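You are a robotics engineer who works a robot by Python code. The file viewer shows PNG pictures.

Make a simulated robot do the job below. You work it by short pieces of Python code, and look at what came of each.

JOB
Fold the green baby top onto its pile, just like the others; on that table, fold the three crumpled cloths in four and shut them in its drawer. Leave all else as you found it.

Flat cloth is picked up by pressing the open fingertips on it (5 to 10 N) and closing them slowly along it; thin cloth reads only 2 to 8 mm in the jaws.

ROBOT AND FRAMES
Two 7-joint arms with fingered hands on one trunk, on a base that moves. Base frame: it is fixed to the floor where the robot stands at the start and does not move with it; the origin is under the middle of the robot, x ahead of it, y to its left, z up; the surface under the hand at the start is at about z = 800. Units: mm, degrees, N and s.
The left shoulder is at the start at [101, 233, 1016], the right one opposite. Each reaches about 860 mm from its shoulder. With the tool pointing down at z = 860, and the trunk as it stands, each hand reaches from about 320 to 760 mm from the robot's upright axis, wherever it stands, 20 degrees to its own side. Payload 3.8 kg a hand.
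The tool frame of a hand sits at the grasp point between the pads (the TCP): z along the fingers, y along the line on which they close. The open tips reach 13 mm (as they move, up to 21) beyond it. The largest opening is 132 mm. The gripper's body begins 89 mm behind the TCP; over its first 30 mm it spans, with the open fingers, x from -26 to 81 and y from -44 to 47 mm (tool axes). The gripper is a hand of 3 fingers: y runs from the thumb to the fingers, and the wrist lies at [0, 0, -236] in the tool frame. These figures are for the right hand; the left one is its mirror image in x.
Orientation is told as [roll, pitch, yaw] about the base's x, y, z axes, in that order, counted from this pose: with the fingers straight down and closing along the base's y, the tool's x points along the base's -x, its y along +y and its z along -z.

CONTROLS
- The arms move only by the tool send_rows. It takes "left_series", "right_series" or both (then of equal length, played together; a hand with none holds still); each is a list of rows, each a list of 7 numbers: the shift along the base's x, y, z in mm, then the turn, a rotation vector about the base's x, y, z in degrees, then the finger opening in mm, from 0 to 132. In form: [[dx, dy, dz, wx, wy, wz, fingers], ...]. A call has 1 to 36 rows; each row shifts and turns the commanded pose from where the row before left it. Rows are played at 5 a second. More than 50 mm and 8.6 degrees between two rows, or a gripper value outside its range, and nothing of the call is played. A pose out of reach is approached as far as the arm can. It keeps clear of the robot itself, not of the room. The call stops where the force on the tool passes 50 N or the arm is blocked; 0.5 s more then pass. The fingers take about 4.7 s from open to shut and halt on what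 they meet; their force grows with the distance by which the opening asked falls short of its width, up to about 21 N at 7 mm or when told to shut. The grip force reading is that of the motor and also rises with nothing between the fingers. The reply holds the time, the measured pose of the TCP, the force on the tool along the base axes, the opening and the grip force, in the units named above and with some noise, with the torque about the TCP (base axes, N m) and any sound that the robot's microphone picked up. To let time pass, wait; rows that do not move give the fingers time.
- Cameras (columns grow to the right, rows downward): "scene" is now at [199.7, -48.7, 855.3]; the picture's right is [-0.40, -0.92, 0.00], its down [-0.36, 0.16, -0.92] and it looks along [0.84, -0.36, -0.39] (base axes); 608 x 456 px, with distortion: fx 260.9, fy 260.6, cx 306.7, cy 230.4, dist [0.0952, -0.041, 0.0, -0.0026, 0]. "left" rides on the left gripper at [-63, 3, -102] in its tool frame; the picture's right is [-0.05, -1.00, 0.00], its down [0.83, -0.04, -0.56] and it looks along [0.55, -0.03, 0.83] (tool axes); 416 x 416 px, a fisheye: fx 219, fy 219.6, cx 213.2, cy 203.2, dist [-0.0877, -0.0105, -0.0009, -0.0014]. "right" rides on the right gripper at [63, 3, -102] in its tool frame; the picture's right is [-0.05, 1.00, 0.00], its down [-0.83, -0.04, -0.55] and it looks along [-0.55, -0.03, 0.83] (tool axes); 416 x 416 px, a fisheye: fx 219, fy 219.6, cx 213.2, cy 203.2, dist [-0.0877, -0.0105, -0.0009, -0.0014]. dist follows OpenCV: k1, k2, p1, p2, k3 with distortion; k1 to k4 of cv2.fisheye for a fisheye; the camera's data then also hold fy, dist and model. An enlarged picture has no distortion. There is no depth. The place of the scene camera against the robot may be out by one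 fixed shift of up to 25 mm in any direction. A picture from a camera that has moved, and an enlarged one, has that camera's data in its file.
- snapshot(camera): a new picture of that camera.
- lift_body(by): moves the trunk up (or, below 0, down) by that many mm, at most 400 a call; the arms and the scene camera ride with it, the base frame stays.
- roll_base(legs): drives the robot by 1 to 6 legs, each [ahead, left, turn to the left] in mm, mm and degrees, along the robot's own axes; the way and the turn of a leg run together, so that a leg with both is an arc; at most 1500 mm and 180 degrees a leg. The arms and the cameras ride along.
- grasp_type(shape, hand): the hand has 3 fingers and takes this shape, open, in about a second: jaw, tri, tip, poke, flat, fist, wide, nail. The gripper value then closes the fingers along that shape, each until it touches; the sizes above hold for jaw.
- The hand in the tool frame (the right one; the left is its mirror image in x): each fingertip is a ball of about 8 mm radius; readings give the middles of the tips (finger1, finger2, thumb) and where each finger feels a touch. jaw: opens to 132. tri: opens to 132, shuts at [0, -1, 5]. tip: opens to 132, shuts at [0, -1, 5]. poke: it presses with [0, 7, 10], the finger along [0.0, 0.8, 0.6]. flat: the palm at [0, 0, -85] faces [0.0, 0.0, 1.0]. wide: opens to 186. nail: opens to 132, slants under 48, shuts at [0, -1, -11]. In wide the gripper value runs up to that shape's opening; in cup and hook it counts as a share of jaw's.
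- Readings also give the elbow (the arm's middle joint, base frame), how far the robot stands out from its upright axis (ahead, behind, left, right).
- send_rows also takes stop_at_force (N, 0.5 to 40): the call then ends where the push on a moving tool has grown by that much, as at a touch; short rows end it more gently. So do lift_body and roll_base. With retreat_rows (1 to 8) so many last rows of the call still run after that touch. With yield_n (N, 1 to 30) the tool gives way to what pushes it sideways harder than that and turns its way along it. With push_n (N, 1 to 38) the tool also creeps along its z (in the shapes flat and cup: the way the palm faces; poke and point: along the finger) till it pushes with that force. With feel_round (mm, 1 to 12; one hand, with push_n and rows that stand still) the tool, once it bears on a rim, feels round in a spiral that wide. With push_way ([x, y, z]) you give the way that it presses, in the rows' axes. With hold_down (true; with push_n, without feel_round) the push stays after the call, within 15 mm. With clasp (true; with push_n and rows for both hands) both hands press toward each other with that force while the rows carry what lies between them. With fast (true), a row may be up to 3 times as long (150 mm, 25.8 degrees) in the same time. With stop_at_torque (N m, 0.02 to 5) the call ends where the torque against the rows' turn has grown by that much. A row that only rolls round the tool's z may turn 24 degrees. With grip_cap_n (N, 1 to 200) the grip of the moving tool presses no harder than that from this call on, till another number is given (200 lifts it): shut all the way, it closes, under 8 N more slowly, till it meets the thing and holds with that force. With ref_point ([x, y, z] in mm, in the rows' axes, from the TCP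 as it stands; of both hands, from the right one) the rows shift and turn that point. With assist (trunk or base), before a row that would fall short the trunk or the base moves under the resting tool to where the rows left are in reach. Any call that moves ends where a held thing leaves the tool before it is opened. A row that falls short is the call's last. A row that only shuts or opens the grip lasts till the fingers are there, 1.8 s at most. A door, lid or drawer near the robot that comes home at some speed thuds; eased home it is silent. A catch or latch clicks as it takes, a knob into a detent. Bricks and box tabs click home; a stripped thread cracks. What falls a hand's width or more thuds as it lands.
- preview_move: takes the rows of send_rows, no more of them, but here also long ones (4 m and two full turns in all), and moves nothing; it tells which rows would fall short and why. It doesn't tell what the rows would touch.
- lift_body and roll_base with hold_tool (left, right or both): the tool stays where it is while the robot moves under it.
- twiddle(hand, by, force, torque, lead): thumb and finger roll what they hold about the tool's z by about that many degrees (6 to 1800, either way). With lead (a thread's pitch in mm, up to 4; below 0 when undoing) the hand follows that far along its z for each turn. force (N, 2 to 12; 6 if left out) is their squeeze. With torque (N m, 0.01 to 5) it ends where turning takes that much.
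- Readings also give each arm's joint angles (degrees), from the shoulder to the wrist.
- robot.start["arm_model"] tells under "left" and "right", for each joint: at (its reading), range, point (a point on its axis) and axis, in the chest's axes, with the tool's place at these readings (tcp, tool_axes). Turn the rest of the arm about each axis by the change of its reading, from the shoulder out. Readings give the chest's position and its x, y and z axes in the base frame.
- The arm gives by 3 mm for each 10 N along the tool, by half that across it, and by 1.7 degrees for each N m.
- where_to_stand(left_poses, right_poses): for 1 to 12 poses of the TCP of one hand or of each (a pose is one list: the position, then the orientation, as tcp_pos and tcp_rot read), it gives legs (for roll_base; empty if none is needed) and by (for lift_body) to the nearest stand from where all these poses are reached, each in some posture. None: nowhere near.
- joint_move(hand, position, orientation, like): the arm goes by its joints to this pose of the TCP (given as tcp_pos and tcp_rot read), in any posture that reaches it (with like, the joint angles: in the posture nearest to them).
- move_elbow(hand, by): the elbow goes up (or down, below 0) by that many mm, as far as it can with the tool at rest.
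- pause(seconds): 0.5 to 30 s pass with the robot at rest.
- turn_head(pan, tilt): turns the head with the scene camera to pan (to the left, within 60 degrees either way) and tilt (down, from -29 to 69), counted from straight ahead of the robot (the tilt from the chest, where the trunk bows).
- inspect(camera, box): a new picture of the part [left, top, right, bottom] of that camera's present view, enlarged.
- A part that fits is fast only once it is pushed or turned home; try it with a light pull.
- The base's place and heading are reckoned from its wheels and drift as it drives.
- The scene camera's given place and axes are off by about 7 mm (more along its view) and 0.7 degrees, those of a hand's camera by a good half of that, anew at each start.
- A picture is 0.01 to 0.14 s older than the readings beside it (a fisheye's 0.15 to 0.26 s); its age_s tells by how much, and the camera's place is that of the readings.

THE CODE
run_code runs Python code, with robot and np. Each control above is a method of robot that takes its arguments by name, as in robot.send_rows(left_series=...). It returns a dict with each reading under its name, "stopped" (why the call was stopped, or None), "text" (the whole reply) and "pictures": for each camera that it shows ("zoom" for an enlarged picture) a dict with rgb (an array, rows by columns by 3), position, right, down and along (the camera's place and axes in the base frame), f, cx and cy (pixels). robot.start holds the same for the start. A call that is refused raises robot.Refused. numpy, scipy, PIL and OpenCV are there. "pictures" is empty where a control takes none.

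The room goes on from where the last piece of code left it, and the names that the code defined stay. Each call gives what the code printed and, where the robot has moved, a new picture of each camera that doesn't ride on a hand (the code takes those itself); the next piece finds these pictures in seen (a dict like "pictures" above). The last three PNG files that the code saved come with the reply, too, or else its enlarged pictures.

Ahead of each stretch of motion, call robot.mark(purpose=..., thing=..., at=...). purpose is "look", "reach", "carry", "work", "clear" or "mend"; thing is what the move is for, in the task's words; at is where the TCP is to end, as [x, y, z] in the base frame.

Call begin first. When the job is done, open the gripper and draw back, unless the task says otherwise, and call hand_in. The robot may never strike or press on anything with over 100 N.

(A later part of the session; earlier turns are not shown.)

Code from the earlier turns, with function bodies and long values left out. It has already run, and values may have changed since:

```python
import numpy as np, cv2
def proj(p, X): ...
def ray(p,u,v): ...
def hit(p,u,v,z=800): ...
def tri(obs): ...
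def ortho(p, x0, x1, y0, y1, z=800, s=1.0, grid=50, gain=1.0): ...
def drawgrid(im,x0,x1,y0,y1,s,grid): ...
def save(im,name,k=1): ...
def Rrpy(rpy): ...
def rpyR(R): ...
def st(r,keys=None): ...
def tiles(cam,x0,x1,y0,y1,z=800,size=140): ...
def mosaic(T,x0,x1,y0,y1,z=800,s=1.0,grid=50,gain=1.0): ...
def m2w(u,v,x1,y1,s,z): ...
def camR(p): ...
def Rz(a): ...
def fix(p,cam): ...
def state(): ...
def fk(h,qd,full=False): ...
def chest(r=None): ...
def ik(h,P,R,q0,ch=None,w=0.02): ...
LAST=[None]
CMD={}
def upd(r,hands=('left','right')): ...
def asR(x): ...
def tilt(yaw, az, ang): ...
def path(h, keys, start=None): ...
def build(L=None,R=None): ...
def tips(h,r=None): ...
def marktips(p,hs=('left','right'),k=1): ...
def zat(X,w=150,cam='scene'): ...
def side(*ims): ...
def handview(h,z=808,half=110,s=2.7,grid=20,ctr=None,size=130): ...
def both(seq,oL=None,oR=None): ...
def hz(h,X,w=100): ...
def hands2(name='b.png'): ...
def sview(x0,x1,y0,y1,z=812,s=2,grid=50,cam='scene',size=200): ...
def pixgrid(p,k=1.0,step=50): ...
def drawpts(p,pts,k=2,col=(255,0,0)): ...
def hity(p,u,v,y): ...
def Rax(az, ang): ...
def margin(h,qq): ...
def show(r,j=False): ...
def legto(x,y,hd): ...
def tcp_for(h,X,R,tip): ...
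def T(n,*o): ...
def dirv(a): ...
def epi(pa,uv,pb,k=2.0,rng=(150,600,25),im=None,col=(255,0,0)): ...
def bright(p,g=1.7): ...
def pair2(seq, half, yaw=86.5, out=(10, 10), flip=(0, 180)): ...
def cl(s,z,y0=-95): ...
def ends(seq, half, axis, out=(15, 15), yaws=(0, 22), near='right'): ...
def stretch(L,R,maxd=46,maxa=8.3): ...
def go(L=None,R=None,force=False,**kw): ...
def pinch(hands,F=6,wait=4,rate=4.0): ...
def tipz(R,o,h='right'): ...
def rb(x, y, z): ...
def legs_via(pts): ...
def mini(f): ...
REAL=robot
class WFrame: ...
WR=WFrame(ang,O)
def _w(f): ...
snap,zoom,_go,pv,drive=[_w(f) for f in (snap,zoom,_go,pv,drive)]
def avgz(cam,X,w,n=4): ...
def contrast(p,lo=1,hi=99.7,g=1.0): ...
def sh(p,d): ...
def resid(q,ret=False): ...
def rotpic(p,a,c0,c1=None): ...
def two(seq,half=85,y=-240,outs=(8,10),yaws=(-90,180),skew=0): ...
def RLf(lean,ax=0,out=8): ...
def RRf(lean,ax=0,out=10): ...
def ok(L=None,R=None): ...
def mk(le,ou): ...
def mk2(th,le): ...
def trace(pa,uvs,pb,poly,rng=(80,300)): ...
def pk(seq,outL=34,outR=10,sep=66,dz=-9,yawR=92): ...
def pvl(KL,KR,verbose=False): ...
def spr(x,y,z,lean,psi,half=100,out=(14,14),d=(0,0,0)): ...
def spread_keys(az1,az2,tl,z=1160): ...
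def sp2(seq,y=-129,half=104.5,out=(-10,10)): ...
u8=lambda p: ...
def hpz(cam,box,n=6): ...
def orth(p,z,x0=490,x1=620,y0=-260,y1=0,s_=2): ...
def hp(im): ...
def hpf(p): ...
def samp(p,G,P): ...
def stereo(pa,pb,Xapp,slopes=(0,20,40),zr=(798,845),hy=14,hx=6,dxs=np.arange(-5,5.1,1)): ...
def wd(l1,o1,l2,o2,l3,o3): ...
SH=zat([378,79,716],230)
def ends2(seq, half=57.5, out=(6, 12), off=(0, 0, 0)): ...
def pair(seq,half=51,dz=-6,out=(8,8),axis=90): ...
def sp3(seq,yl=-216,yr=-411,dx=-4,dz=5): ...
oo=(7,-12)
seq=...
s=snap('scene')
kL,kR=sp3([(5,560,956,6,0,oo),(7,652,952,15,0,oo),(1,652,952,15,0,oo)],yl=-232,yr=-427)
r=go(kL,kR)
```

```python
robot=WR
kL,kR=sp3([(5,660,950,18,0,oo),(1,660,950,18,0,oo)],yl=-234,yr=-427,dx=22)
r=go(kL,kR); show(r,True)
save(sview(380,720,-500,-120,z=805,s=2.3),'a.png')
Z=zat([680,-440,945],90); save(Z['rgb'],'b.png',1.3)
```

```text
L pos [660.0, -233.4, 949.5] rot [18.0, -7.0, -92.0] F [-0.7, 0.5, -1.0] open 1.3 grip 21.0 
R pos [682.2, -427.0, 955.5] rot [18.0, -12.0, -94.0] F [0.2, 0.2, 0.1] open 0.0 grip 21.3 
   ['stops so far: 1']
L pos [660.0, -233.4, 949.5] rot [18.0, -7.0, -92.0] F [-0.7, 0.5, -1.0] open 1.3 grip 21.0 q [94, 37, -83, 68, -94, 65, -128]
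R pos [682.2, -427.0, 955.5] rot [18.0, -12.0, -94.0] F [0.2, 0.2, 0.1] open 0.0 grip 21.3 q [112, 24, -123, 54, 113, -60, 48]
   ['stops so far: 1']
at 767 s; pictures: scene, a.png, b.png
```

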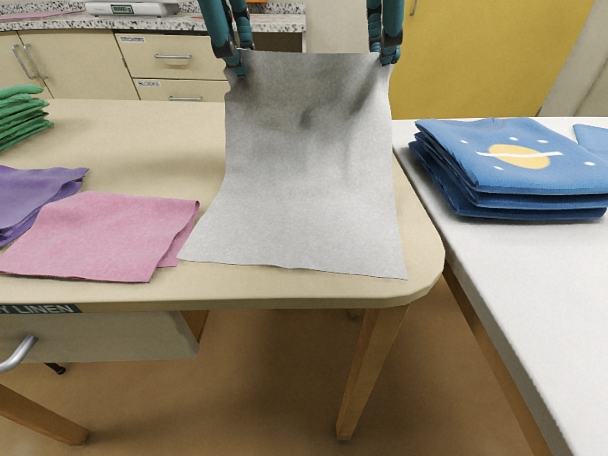

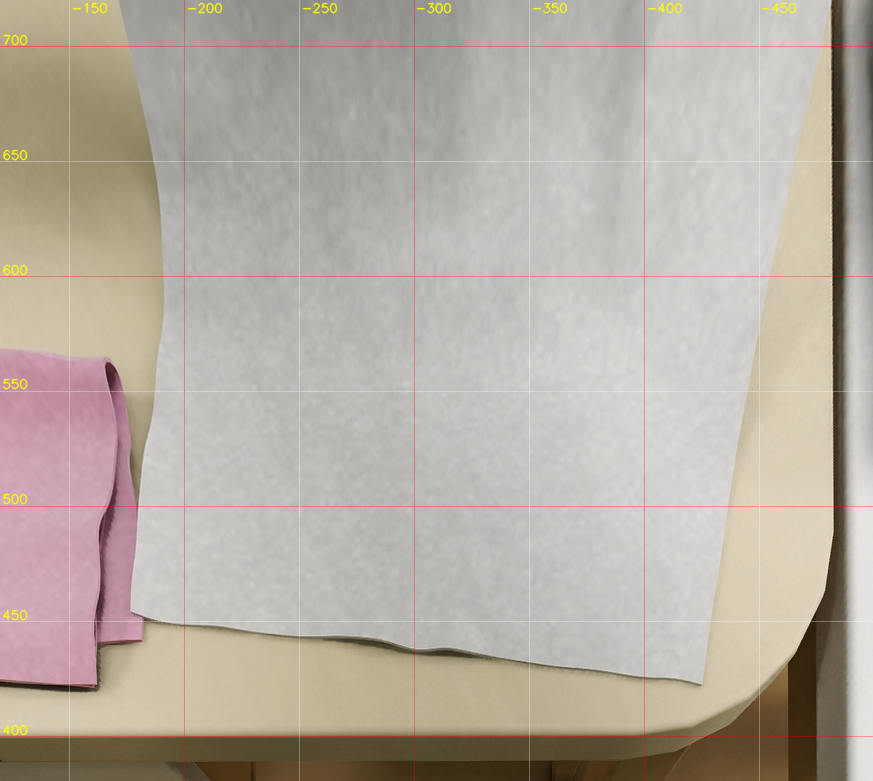

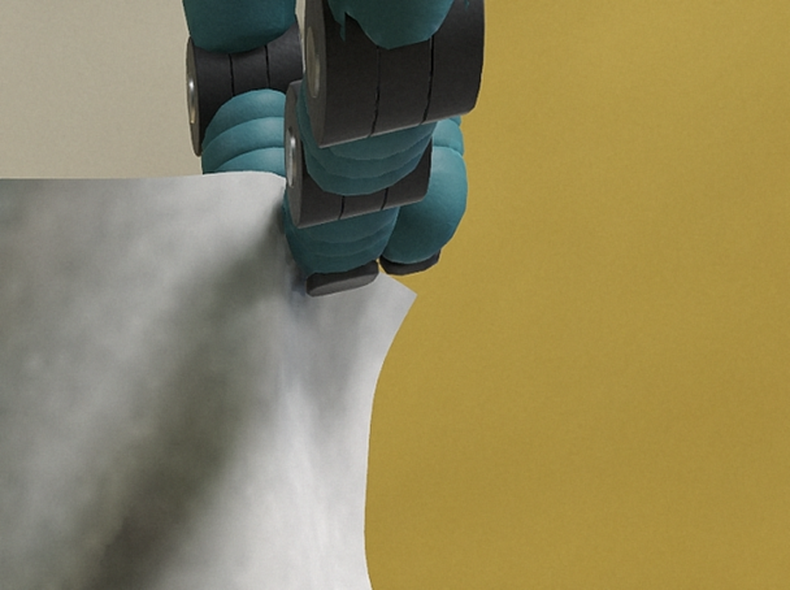

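```python
robot=WR
aa=np.array([.992,-.124,0]); FL=np.array([486,-209,0.]); FR=np.array([443.5,-397,0.])
def fb(seq,ax=-9):
    kL=[];kR=[]
    for n,(dl,zl),(dr,zr),lean,o,oo,*rest in seq:
        w=rest[0] if rest else 0; e=np.array([.124,.992,0])*w
        kL.append((n,FL+dl*aa+e+[0,0,zl],Rz(ax)@Rax(0,lean)@Rax(-90,oo[0])@asR(-90),o)); kR.append((n,FR+dr*aa-e+[0,0,zr],Rz(ax)@Rax(0,lean)@Rax(90,oo[1])@asR(-90),o))
    return kL,kR
seqF=[(6,(122,940),(140,952),25,0,(7,-12)),(5,(63,922),(72,933),33,0,(7,-10)),(4,(24,883),(28,890),38,0,(8,-8)),(4,(8,846),(9,848),41,0,(8,-6)),(1,(8,846),(9,848),41,0,(8,-6))]
k2=fb(seqF+[(3,(0,833),(0,831),42,0,(8,-4)),(4,(0,835),(0,833),40,22,(8,-4)),(5,(-30,836),(-28,834),34,26,(8,0),8),(5,(-40,895),(-30,895),20,30,(10,8),25)])
print(pvl([k[1:] for k in k2[0]],[k[1:] for k in k2[1]]))
WR.mark('mend','grey cloth',[470,-303,845])
kL,kR=fb(seqF); r=go(kL,kR); show(r,True)
save(sview(380,720,-500,-120,z=807,s=2.3),'a.png'); hands2()
```

```text
every row is in reach
L pos [493.9, -209.9, 847.4] rot [41.0, -6.0, -104.0] F [-0.6, 0.2, -1.2] open 0.9 grip 20.9 
R pos [452.4, -398.7, 848.7] rot [42.0, -4.0, -103.0] F [0.3, 0.0, 0.2] open 0.0 grip 20.7 
   ['stops so far: 1']
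L pos [493.9, -209.9, 847.4] rot [41.0, -6.0, -104.0] F [-0.6, 0.2, -1.2] open 0.9 grip 20.9 q [73, 54, -91, 123, -158, 62, -84]
R pos [452.4, -398.7, 848.7] rot [42.0, -4.0, -103.0] F [0.3, 0.0, 0.2] open 0.0 grip 20.7 q [107, 25, -123, 121, 46, -78, 146]
   ['stops so far: 1']
at 772 s; pictures: scene, a.png, b.png
```

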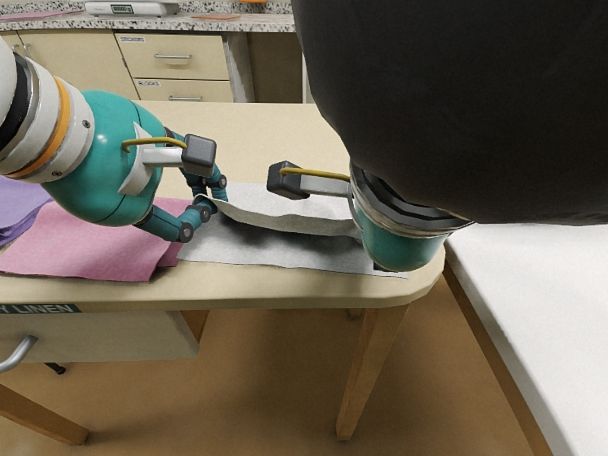

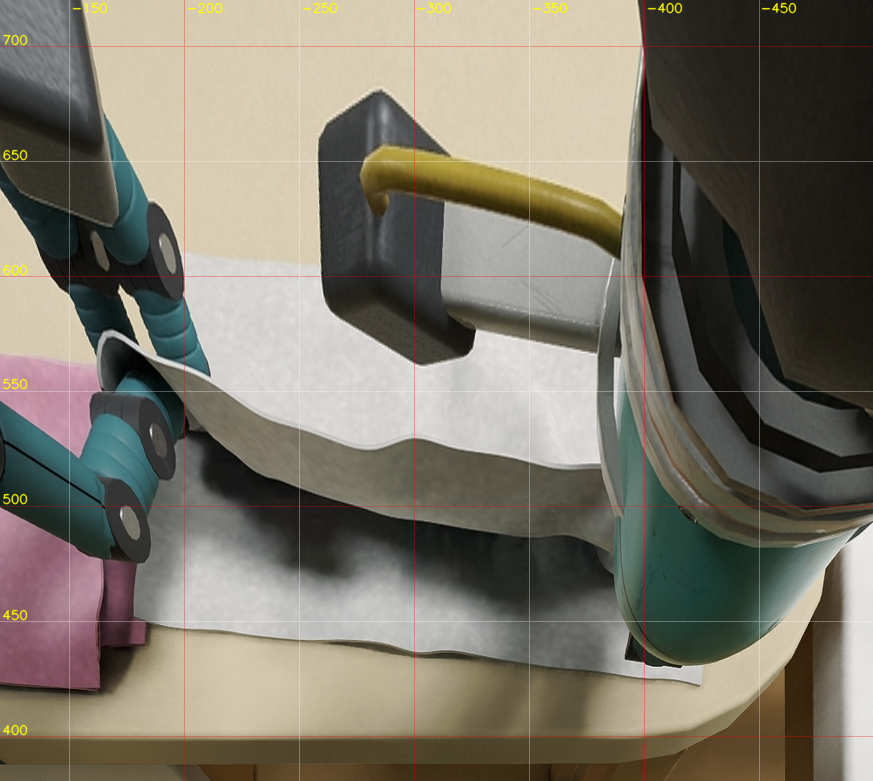

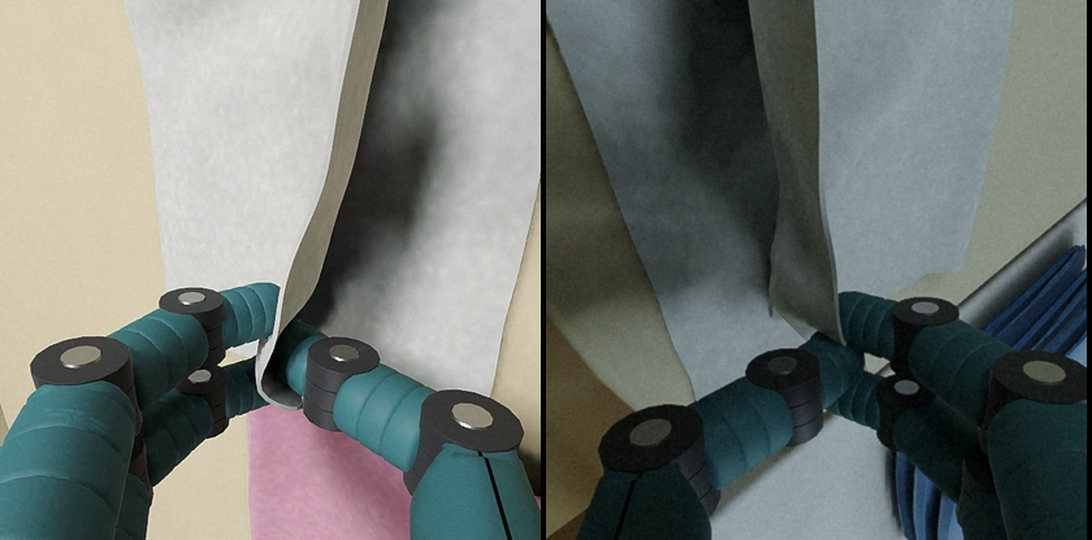

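```python
robot=WR
a=sview(400,660,-480,-140,z=807,s=2.4,cam='left'); b=sview(400,660,-480,-140,z=807,s=2.4,cam='right')
save(side(a,np.clip(np.asarray(b)*1.3,0,255).astype(np.uint8)),'a.png')
B=avgz('right',[470,-410,825],140,3); save(np.clip(B['rgb']*1.7,0,255).astype(np.uint8),'b.png',2)
```

```text
at 772 s; pictures: a.png, b.png
```

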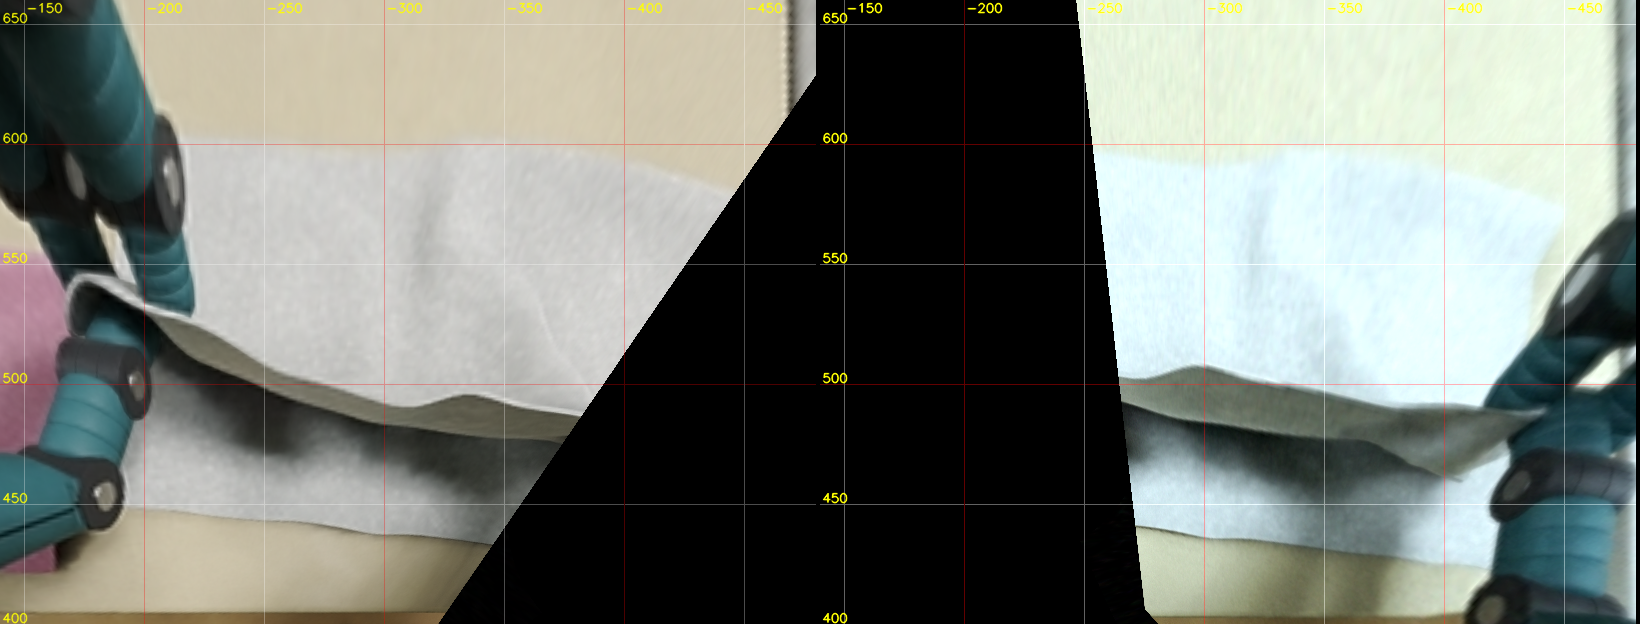

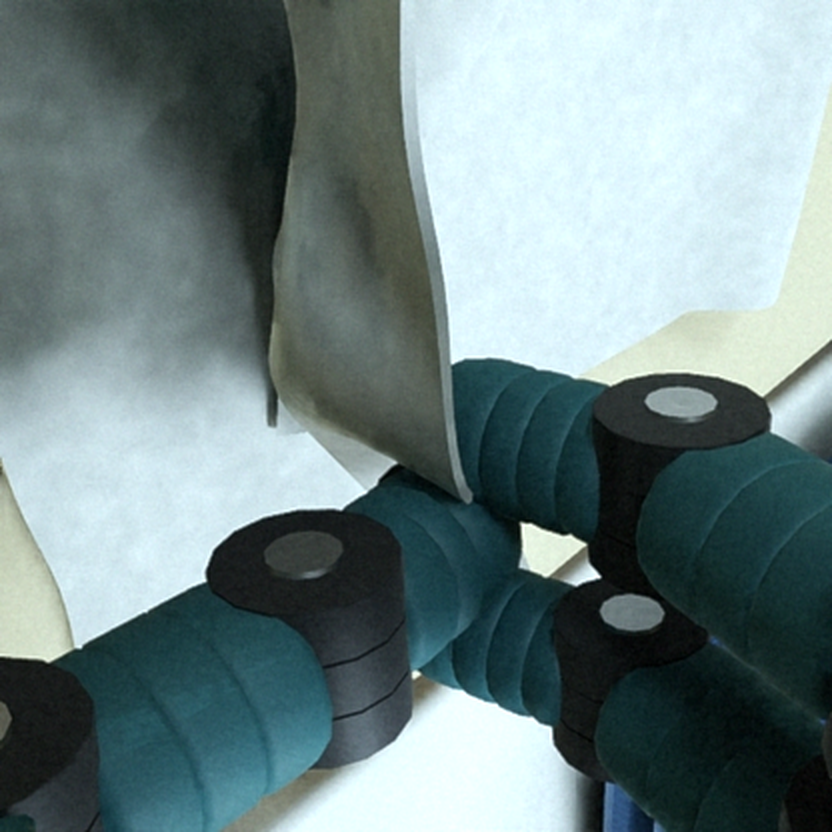

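```python
robot=WR
kL,kR=fb([(4,(-3,833),(-4,829),42,0,(8,-4),1)])
r=go(kL,kR)
WR.mark('clear','grey cloth',[430,-300,895])
kL,kR=fb([(4,(-5,835),(-6,831),40,22,(8,-4),2),(5,(-32,835),(-28,832),34,26,(8,2),12),(5,(-42,895),(-30,895),20,30,(10,10),30)])
r=go(kL,kR); show(r,True)
save(sview(380,720,-500,-120,z=807,s=2.3),'a.png'); hands2()
```

```text
L pos [483.8, -208.1, 833.1] rot [43.0, -6.0, -105.0] F [-0.9, 0.1, -1.4] open 0.9 grip 21.3 
R pos [439.4, -397.5, 829.2] rot [42.0, -3.0, -102.0] F [0.0, 0.5, 0.0] open 0.0 grip 21.1 
   ['stops so far: 1']
L pos [447.4, -173.2, 894.9] rot [20.0, -10.0, -102.0] F [-0.6, 0.2, -1.1] open 27.0 grip 0.1 
R pos [409.8, -422.5, 894.5] rot [20.0, 10.0, -95.0] F [0.1, 0.3, 0.0] open 29.3 grip 0.1 
   ['stops so far: 1']
L pos [447.4, -173.2, 894.9] rot [20.0, -10.0, -102.0] F [-0.6, 0.2, -1.1] open 27.0 grip 0.1 q [81, 65, -85, 126, -117, 59, -103]
R pos [409.8, -422.5, 894.5] rot [20.0, 10.0, -95.0] F [0.1, 0.3, 0.0] open 29.3 grip 0.1 q [114, 53, -123, 134, 51, -48, 127]
   ['stops so far: 1']
at 777 s; pictures: scene, a.png, b.png
```

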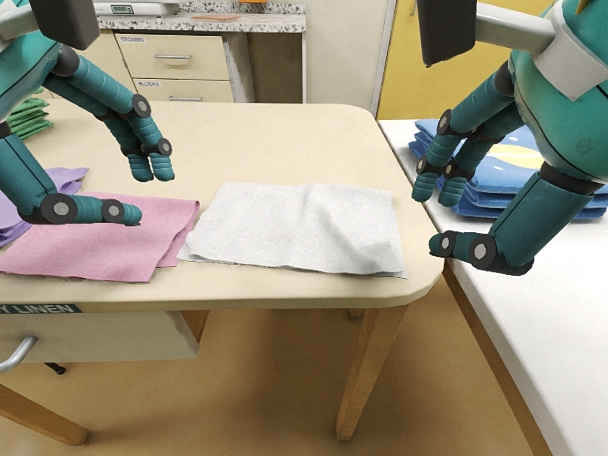

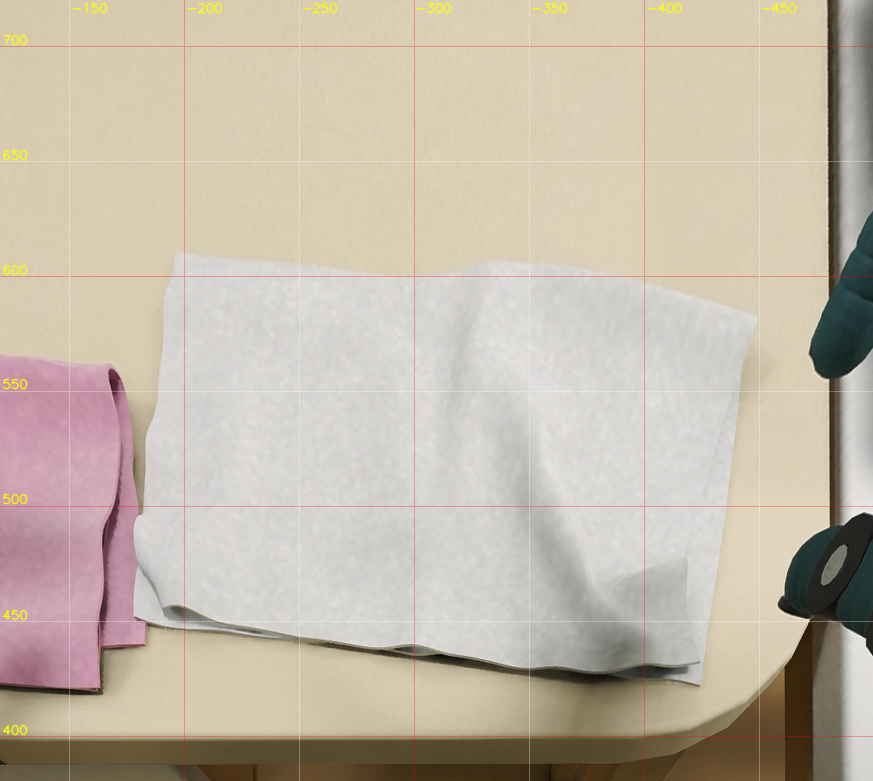

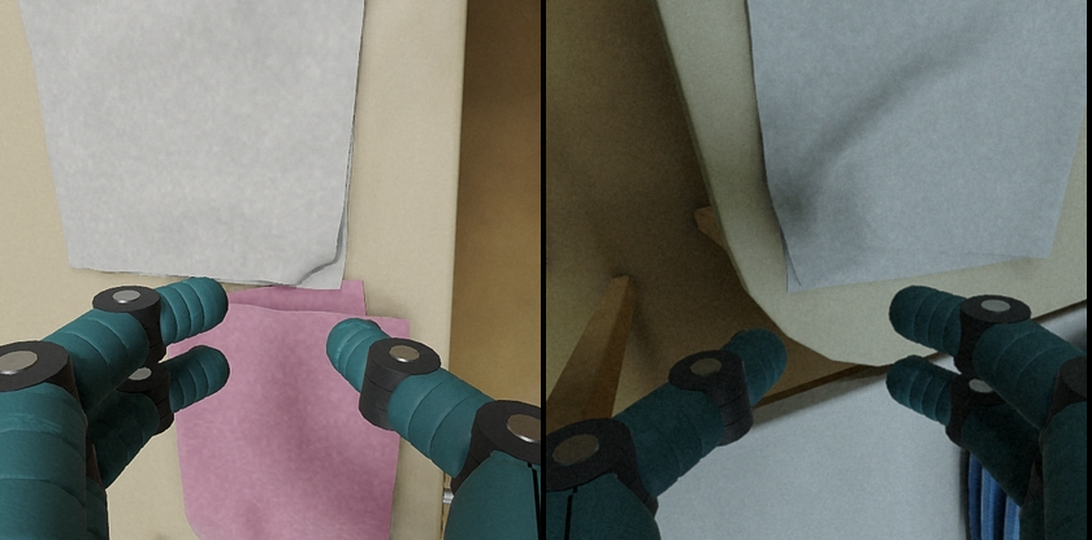

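```python
robot=WR
WR.mark('reach','drawer',[383,79,716])
r=drive([legto(-170,-126,0)]); show(r,True)
s=snap('scene'); save(s['rgb'],'a.png',2)
D1=zat([378,79,716],200); save(pixgrid(D1,1.5),'b.png')
```

```text
L pos [245.1, 4.3, 895.0] rot [20.0, -10.0, -102.0] F [-1.3, 0.5, -1.1] open 27.0 grip 0.2 
R pos [208.8, -244.7, 894.3] rot [21.0, 9.0, -95.0] F [-0.0, 0.2, 0.0] open 29.3 grip 0.0 
   ['stops so far: 1']
base [-167.5, -125.5, -0.1] [460.0, 280.0, 530.0, 440.0]
L pos [245.1, 4.3, 895.0] rot [20.0, -10.0, -102.0] F [-1.3, 0.5, -1.1] open 27.0 grip 0.2 q [81, 65, -85, 127, -117, 59, -103]
R pos [208.8, -244.7, 894.3] rot [21.0, 9.0, -95.0] F [-0.0, 0.2, 0.0] open 29.3 grip 0.0 q [114, 53, -123, 134, 51, -48, 127]
   ['stops so far: 1']
at 779 s; pictures: scene, a.png, b.png
```

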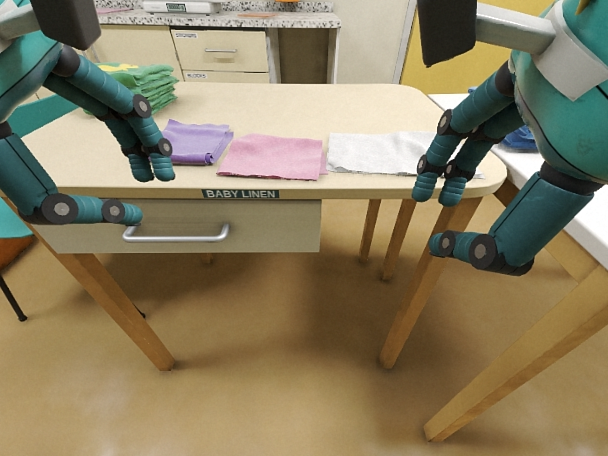

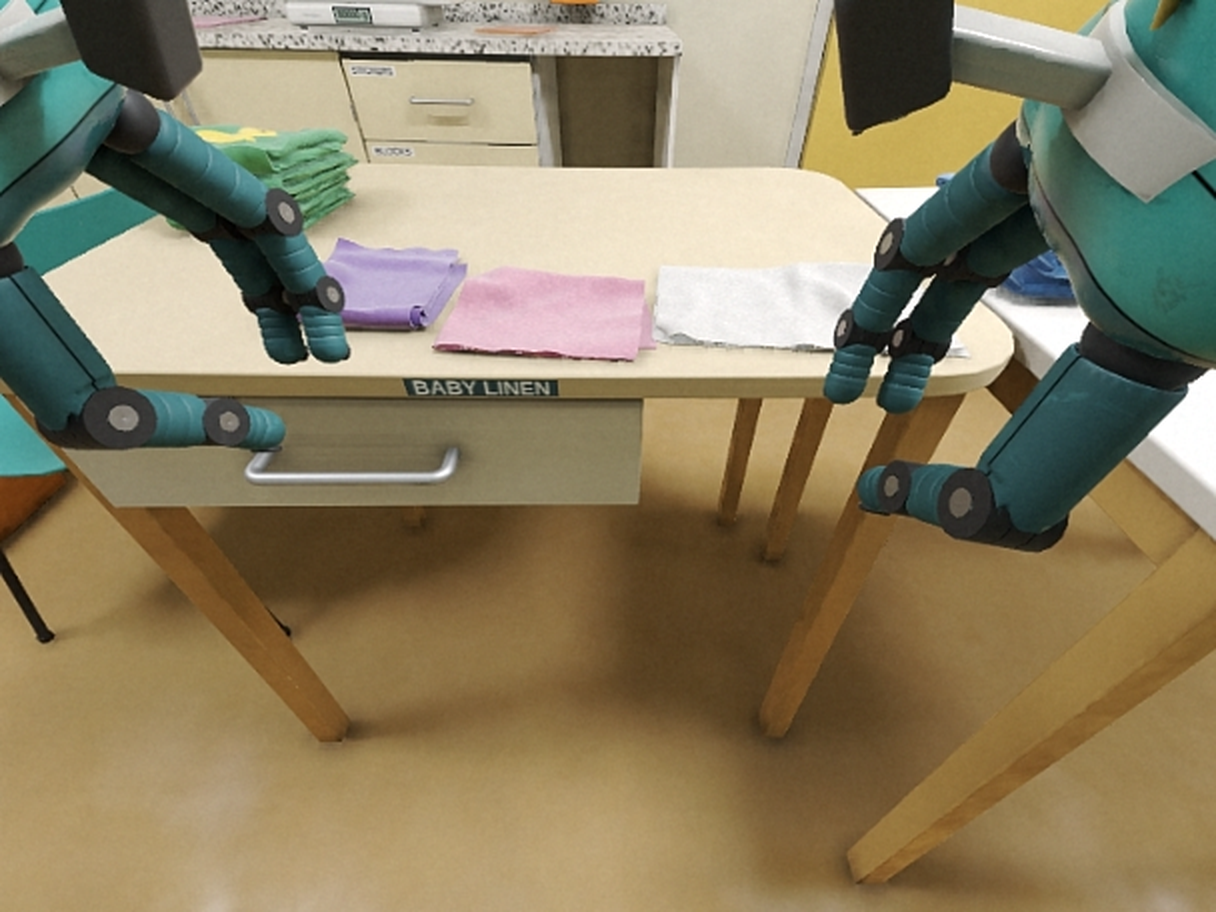

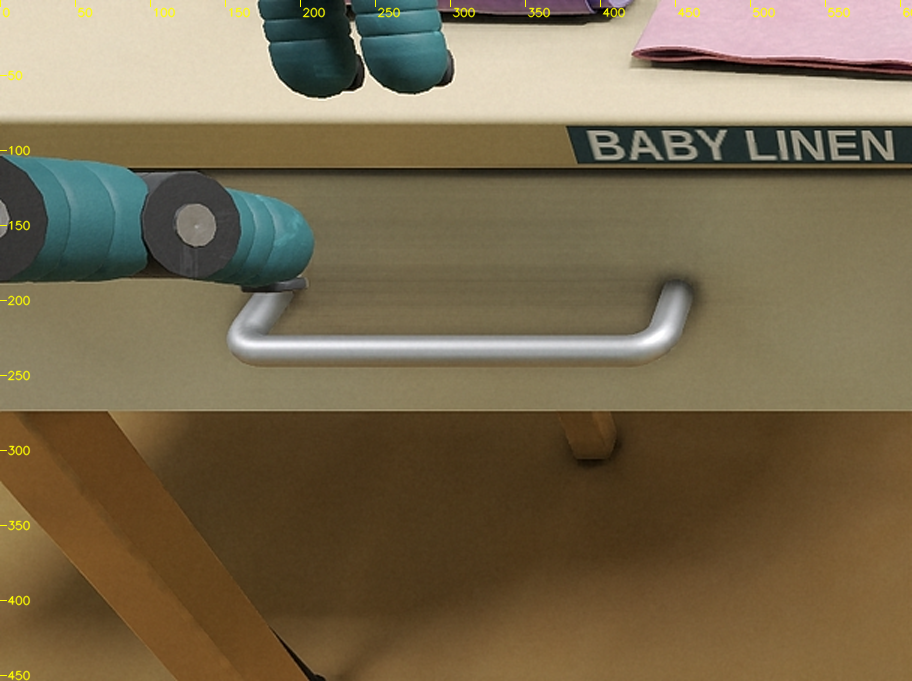

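```python
robot=WR
T('bar R',(D1,432,229),(SH,452,222)); T('bar L',(D1,162,229),(SH,92,222)); T('root R',(D1,452,194),(SH,483,152)); T('face bottom',(D1,300,273),(SH,300,214))
Rh=Rax(0,60)@Rax(-90,22)@asR(-90); hb=np.array([378,79,717.])
pre=hb-Rh[:,2]*50; print(pre, tipz(Rh,44,'left'))
print(pvl([(pre,Rh,44),(hb+Rh[:,2]*4,Rh,44),(hb-[150,0,0],Rh,0),(hb-[320,0,0],Rh,0)],None))
r=go([(4,[290,70,820],Rax(0,42)@Rax(-90,20)@asR(-93),40),(5,pre,Rh,44),(1,None,None,None)],None); show(r,True)
L2=avgz('left',hb,150,2); S2=zat(hb,130)
save(drawpts(dict(L2,rgb=u8(L2)),[hb+[0,d,0] for d in range(-70,71,14)],2),'a.png'); save(drawpts(S2,[hb+[0,d,0] for d in range(-70,71,14)],1.5),'b.png')
```

```text
bar R [379.8   4.1 714. ] [0.4, 0.4]
bar L [378.9 156.3 714.9] [0.2, 0.2]
root R [411.5   0.9 713.1] [0.4, 0.4]
face bottom [410.4 114.3 647. ] [2.1, 2.1]
[337.8517614   97.73032967 740.17959636] [[ 15.1 -13.   25.9]
 [ 22.9   9.3  21.4]
 [-12.3  -1.5 -28.7]]
every row is in reach
L pos [338.5, 96.2, 742.5] rot [62.0, -11.0, -109.0] F [-0.7, 0.2, -1.5] open 44.3 grip 0.0 
R pos [208.9, -244.8, 893.9] rot [20.0, 10.0, -95.0] F [-0.1, 0.1, 0.4] open 29.3 grip 0.1 
   ['stops so far: 1']
L pos [338.5, 96.2, 742.5] rot [62.0, -11.0, -109.0] F [-0.7, 0.2, -1.5] open 44.3 grip 0.0 q [12, 43, -33, 96, -164, 16, -143]
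R pos [208.9, -244.8, 893.9] rot [20.0, 10.0, -95.0] F [-0.1, 0.1, 0.4] open 29.3 grip 0.1 q [114, 53, -123, 134, 51, -48, 127]
   ['stops so far: 1']
at 782 s; pictures: scene, a.png, b.png
```

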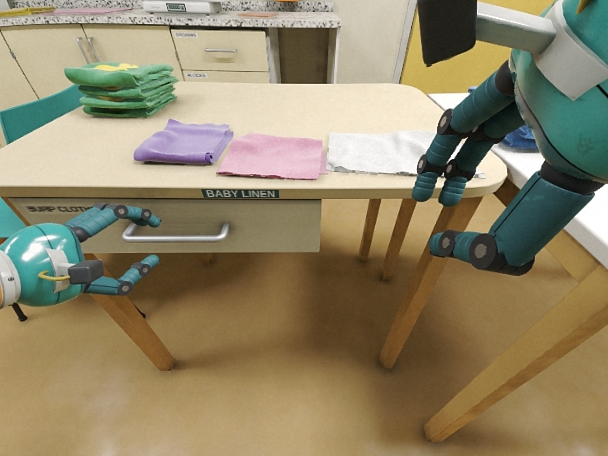

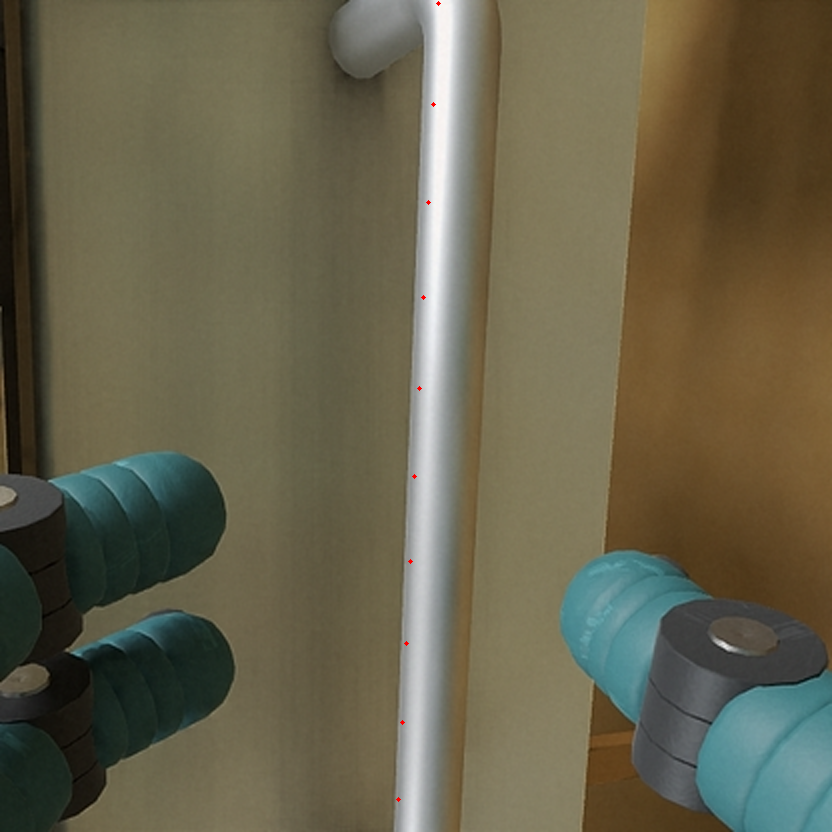

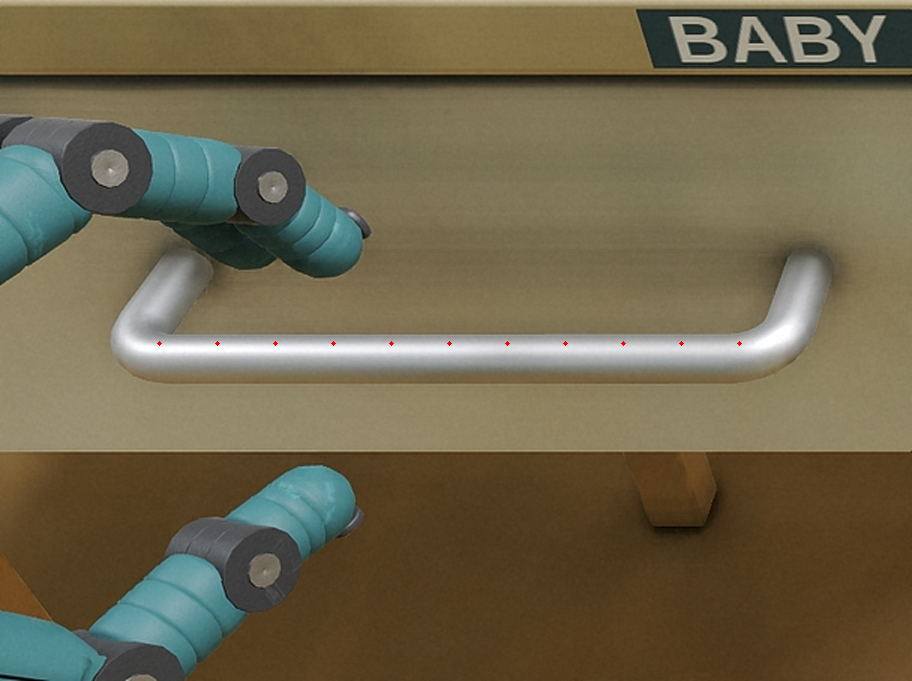

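```python
robot=WR
hb=np.array([378.5,80,712.5])
r=go([(3,hb-Rh[:,2]*18,Rh,32),(4,hb+Rh[:,2]*1,Rh,30)],None)
WR.mark('work','drawer',list(hb-[260,0,0]))
r=go([(4,hb+Rh[:,2]*5,Rh,8),(3,None,None,0)],None); show(r,True)
L2=avgz('left',hb,130,1); S2=zat(hb,110)
save(u8(L2),'a.png',2); save(S2['rgb'],'b.png',1.5)
```

```text
L pos [380.1, 80.4, 711.6] rot [62.0, -11.0, -109.0] F [-0.8, -0.2, -1.2] open 30.4 grip 0.0 
R pos [208.9, -244.8, 894.0] rot [20.0, 10.0, -95.0] F [-0.0, 0.3, 0.2] open 29.3 grip 0.1 
   ['stops so far: 1']
L pos [383.4, 77.5, 708.7] rot [62.0, -11.0, -109.0] F [2.0, -2.3, -3.3] open 3.0 grip 20.7 
R pos [209.8, -245.0, 894.3] rot [20.0, 10.0, -95.0] F [-0.1, 0.3, 0.2] open 29.3 grip 0.0 
   ['left_touch: [[-13.3, 3.7, 0.0], -, [0.2, -5.5, -4.2]]', 'stops so far: 1']
L pos [383.4, 77.5, 708.7] rot [62.0, -11.0, -109.0] F [2.0, -2.3, -3.3] open 3.0 grip 20.7 q [20, 36, -35, 82, -160, 13, -148]
R pos [209.8, -245.0, 894.3] rot [20.0, 10.0, -95.0] F [-0.1, 0.3, 0.2] open 29.3 grip 0.0 q [114, 53, -123, 134, 51, -48, 127]
   ['left_touch: [[-13.3, 3.7, 0.0], -, [0.2, -5.5, -4.2]]', 'stops so far: 1']
at 788 s; pictures: scene, a.png, b.png
```

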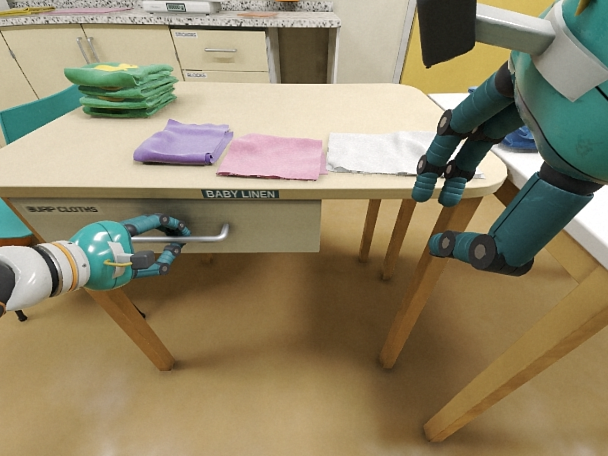

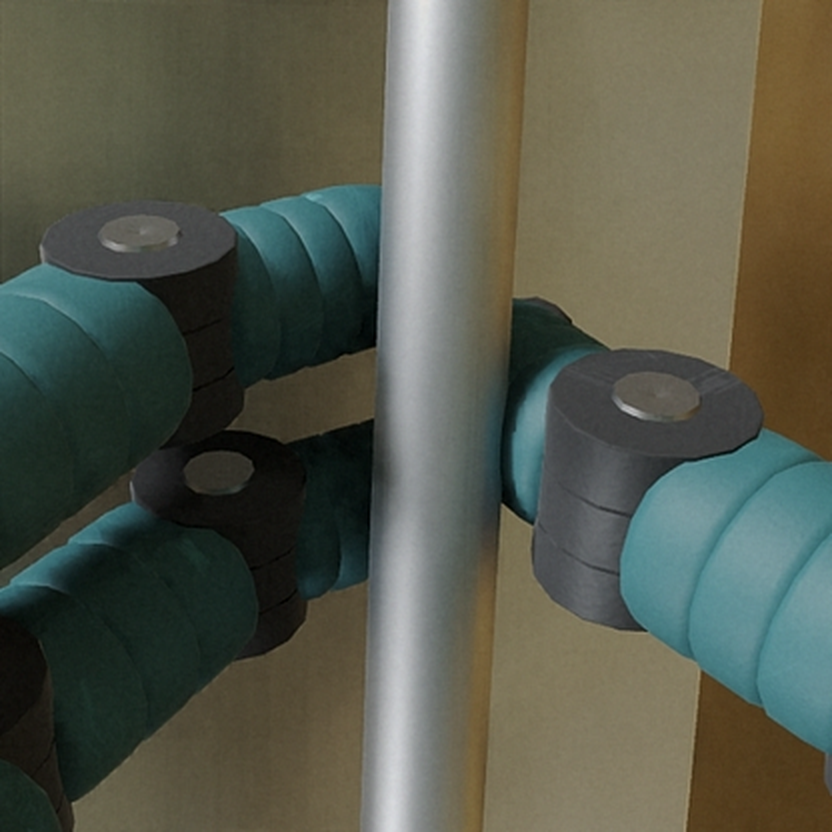

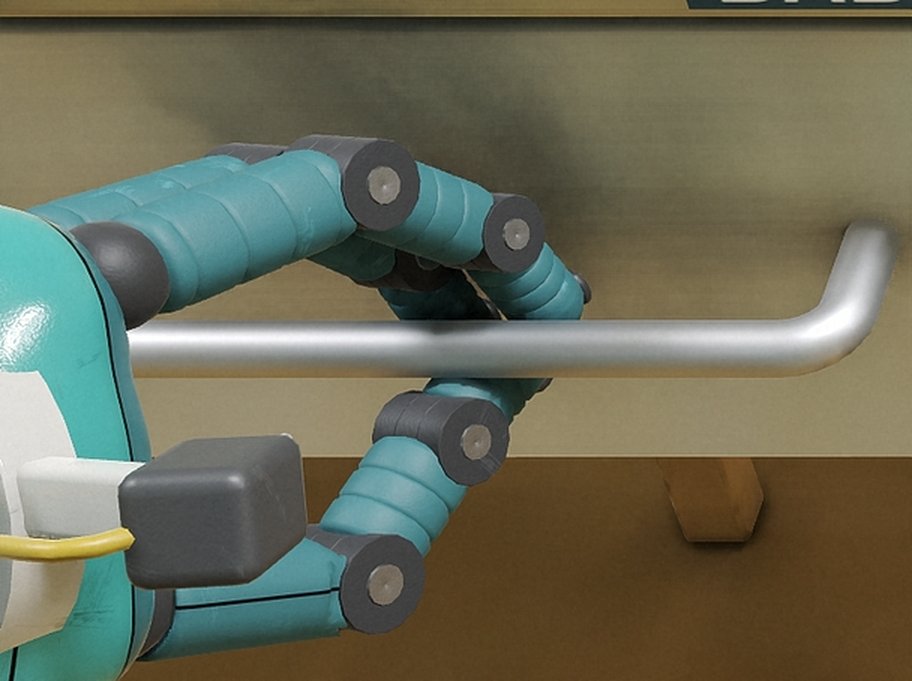

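```python
robot=WR
P=CMD['left'][0].copy()
r=go([(3,P-[12,0,0],None,0),(19,P-[200,0,0],None,0)],None,yield_n=10,stop_at_force=38); show(r,True)
s=snap('scene'); save(s['rgb'],'a.png',2)
```

```text
L pos [187.1, 78.7, 708.6] rot [62.0, -11.0, -109.0] F [8.8, -1.4, -4.7] open 1.7 grip 21.0 
R pos [209.9, -244.9, 893.8] rot [20.0, 10.0, -95.0] F [-0.0, 0.2, 0.1] open 29.3 grip 0.0 
   ['left_touch: [[-13.1, 4.4, 0.5], -, [0.1, -4.3, -3.8]]', 'stops so far: 1']
L pos [187.1, 78.7, 708.6] rot [62.0, -11.0, -109.0] F [8.8, -1.4, -4.7] open 1.7 grip 21.0 q [-16, 32, -23, 110, -165, 14, -162]
R pos [209.9, -244.9, 893.8] rot [20.0, 10.0, -95.0] F [-0.0, 0.2, 0.1] open 29.3 grip 0.0 q [114, 53, -123, 134, 51, -48, 127]
   ['left_touch: [[-13.1, 4.4, 0.5], -, [0.1, -4.3, -3.8]]', 'stops so far: 1']
at 796 s; pictures: scene, a.png
```

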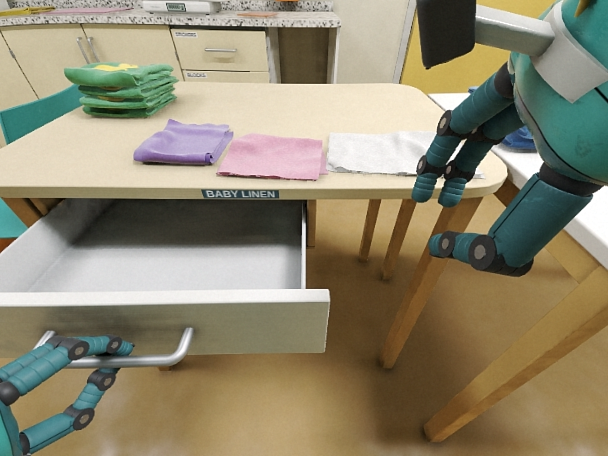

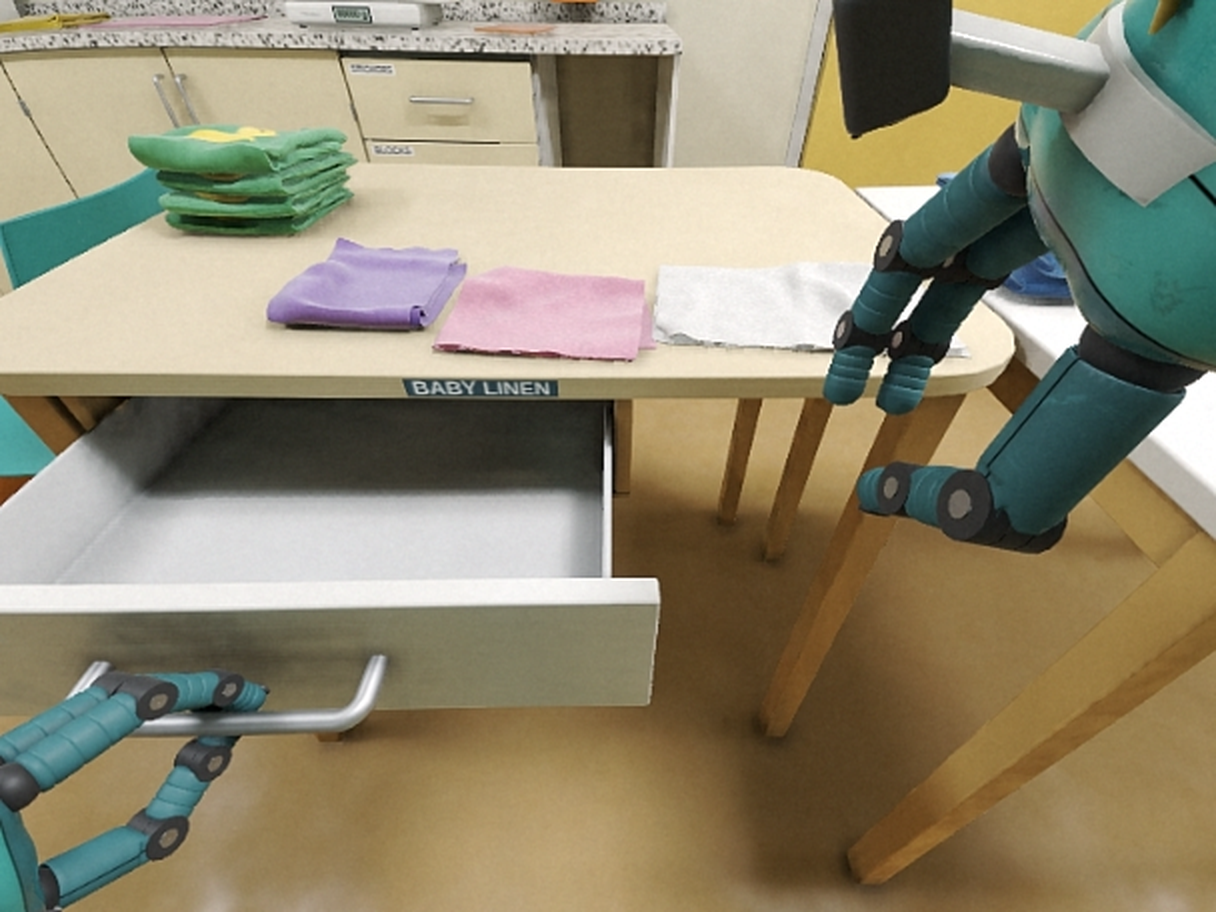

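```python
robot=WR
def hitp(p,u,v,ax,val):
    D=ray(p,u,v); t=(val-p['position'][ax])/D[ax]; return (p['position']+t*D).round(0)
print(s['position'])
xf=411-196
for n,uv in (('top front R',(659,601)),('bottom R',(649,705)),('top back R',(658,578))): print(n,hitp(s,uv[0]/2,uv[1]/2,0,xf),hitp(s,uv[0]/2,uv[1]/2,0,xf+18))
for z_ in (735,745,755,765):
    print(z_,'R wall in/out',hitp(s,603/2,560/2,2,z_),hitp(s,613/2,560/2,2,z_),hitp(s,603/2,420/2,2,z_),'L wall top',hitp(s,5/2,510/2,2,z_),hitp(s,125/2,403/2,2,z_))
for z_ in (650,660,670):
    print(z_,'L floor',hitp(s,60/2,580/2,2,z_),hitp(s,150/2,485/2,2,z_),hitp(s,230/2,405/2,2,z_))
Z=zoom('scene',[0,170,340,425]); save(np.clip(Z['rgb']*1.3,0,255).astype(np.uint8),'a.png',1.8)
```

```text
[  53.5864197  -142.71650308 1024.1       ]
top front R [ 215. -168.  777.] [ 233. -171.  749.]
bottom R [ 215. -168.  651.] [ 233. -171.  609.]
top back R [ 215. -166.  798.] [ 233. -169.  772.]
735 R wall in/out [ 274. -136.  735.] [ 274. -143.  735.] [ 431. -134.  735.] L wall top [323. 287. 735.] [452. 290. 735.]
745 R wall in/out [ 266. -136.  745.] [ 266. -143.  745.] [ 418. -134.  745.] L wall top [313. 272. 745.] [438. 275. 745.]
755 R wall in/out [ 259. -137.  755.] [ 259. -143.  755.] [ 405. -134.  755.] L wall top [304. 258. 755.] [424. 260. 755.]
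765 R wall in/out [ 251. -137.  765.] [ 251. -143.  765.] [ 392. -135.  765.] L wall top [295. 243. 765.] [411. 245. 765.]
650 L floor [324. 306. 650.] [434. 306. 650.] [567. 301. 650.]
660 L floor [317. 294. 660.] [424. 294. 660.] [553. 289. 660.]
670 L floor [310. 282. 670.] [414. 282. 670.] [539. 277. 670.]
at 796 s; pictures: a.png
```

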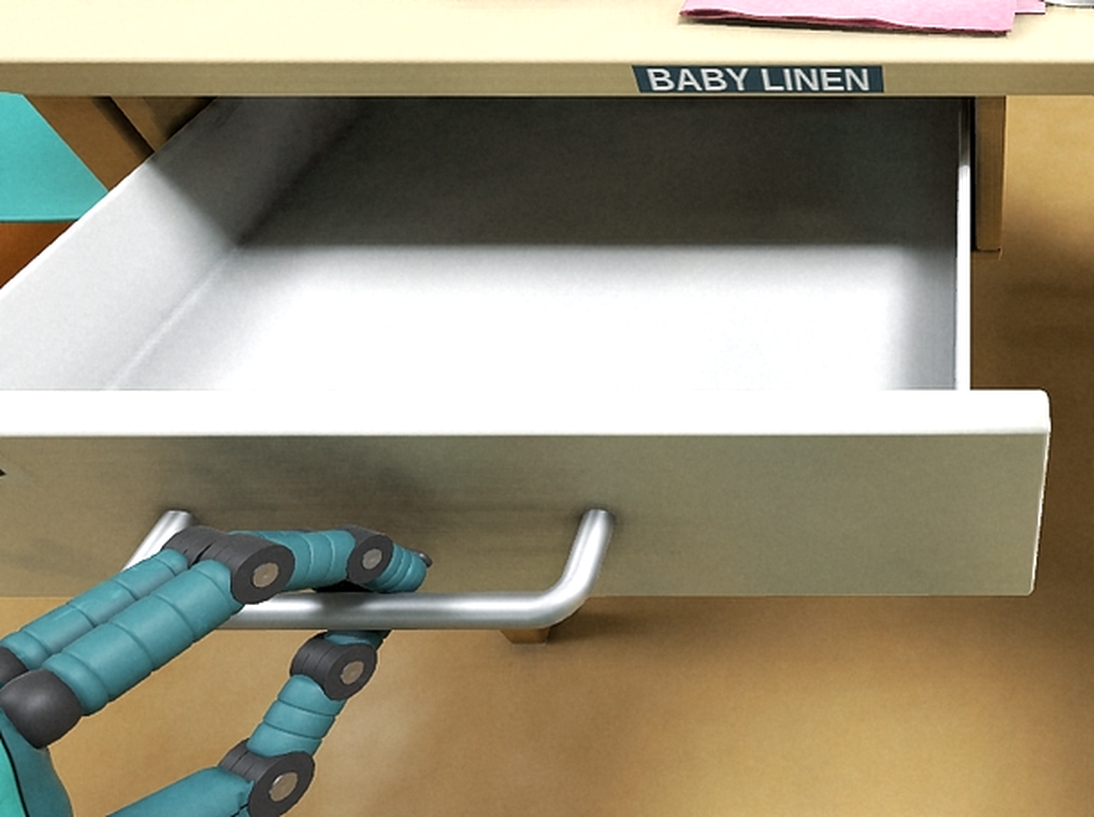

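```python
robot=WR
r0=LAST[0]
rr=REAL.snapshot(camera='scene')
print([k for k in dir(WR) if not k.startswith('_')])
bx,by,bh=r0['robot x, y, heading']
for relx in (600,640,680):
    PL=np.array([bx+relx,by+55,812]); PR=np.array([bx+relx,by-55,812])
    print(relx, pvl([([bx+450,by+150,900],asR(0),None),(PL,Rax(-90,6)@asR(90),None)],[([bx+450,by-150,900],asR(0),None),(PR,Rax(90,6)@asR(90),None)])[:600]); print()
```

```text
['O', 'R', 'Refused', 'ang', 'b2w', 'joint_move', 'mark', 'out', 'pic', 'preview_move', 'rows', 'send_rows', 'start', 'vin', 'vout', 'w2b', 'where_to_stand']
600 left hand would fall short: row 1, 2 (row 1: joint 5, 7 at its end (1 is at the shoulder); short by 184.0 mm and 95.0 degrees; another posture of the arm reaches the last pose; with assist the robot looks for a place from which the rows are in reach)

640 left hand would fall short: row 1, 2 (row 1: joint 5, 7 at its end (1 is at the shoulder); short by 184.0 mm and 95.0 degrees; the last pose is in reach with the trunk moved by -100.0 mm; with assist the robot looks for a place from which the rows are in reach)
right hand would fall short: row 2 (row 2: the arm is stretched; short by 29.0 mm and 11.0 degrees; the last pose is in reach with the trunk moved by -100.0 mm; with assist the robot looks for a place from which the rows are in reach)

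680 left hand would fall short: row 1, 2 (row 1: joint 5, 7 at its end (1 is at the shoulder); short by 184.0 mm and 95.0 degrees; the last pose is in reach with the trunk moved by -100.0 mm; with assist the robot looks for a place from which the rows are in reach)
right hand would fall short: row 2 (row 2: the arm is stretched; short by 67.0 mm and 22.0 degrees; the last pose is in reach with the trunk moved by -100.0 mm; with assist the robot looks for a place from which the rows are in reach)
at 796 s; pictures: scene
```

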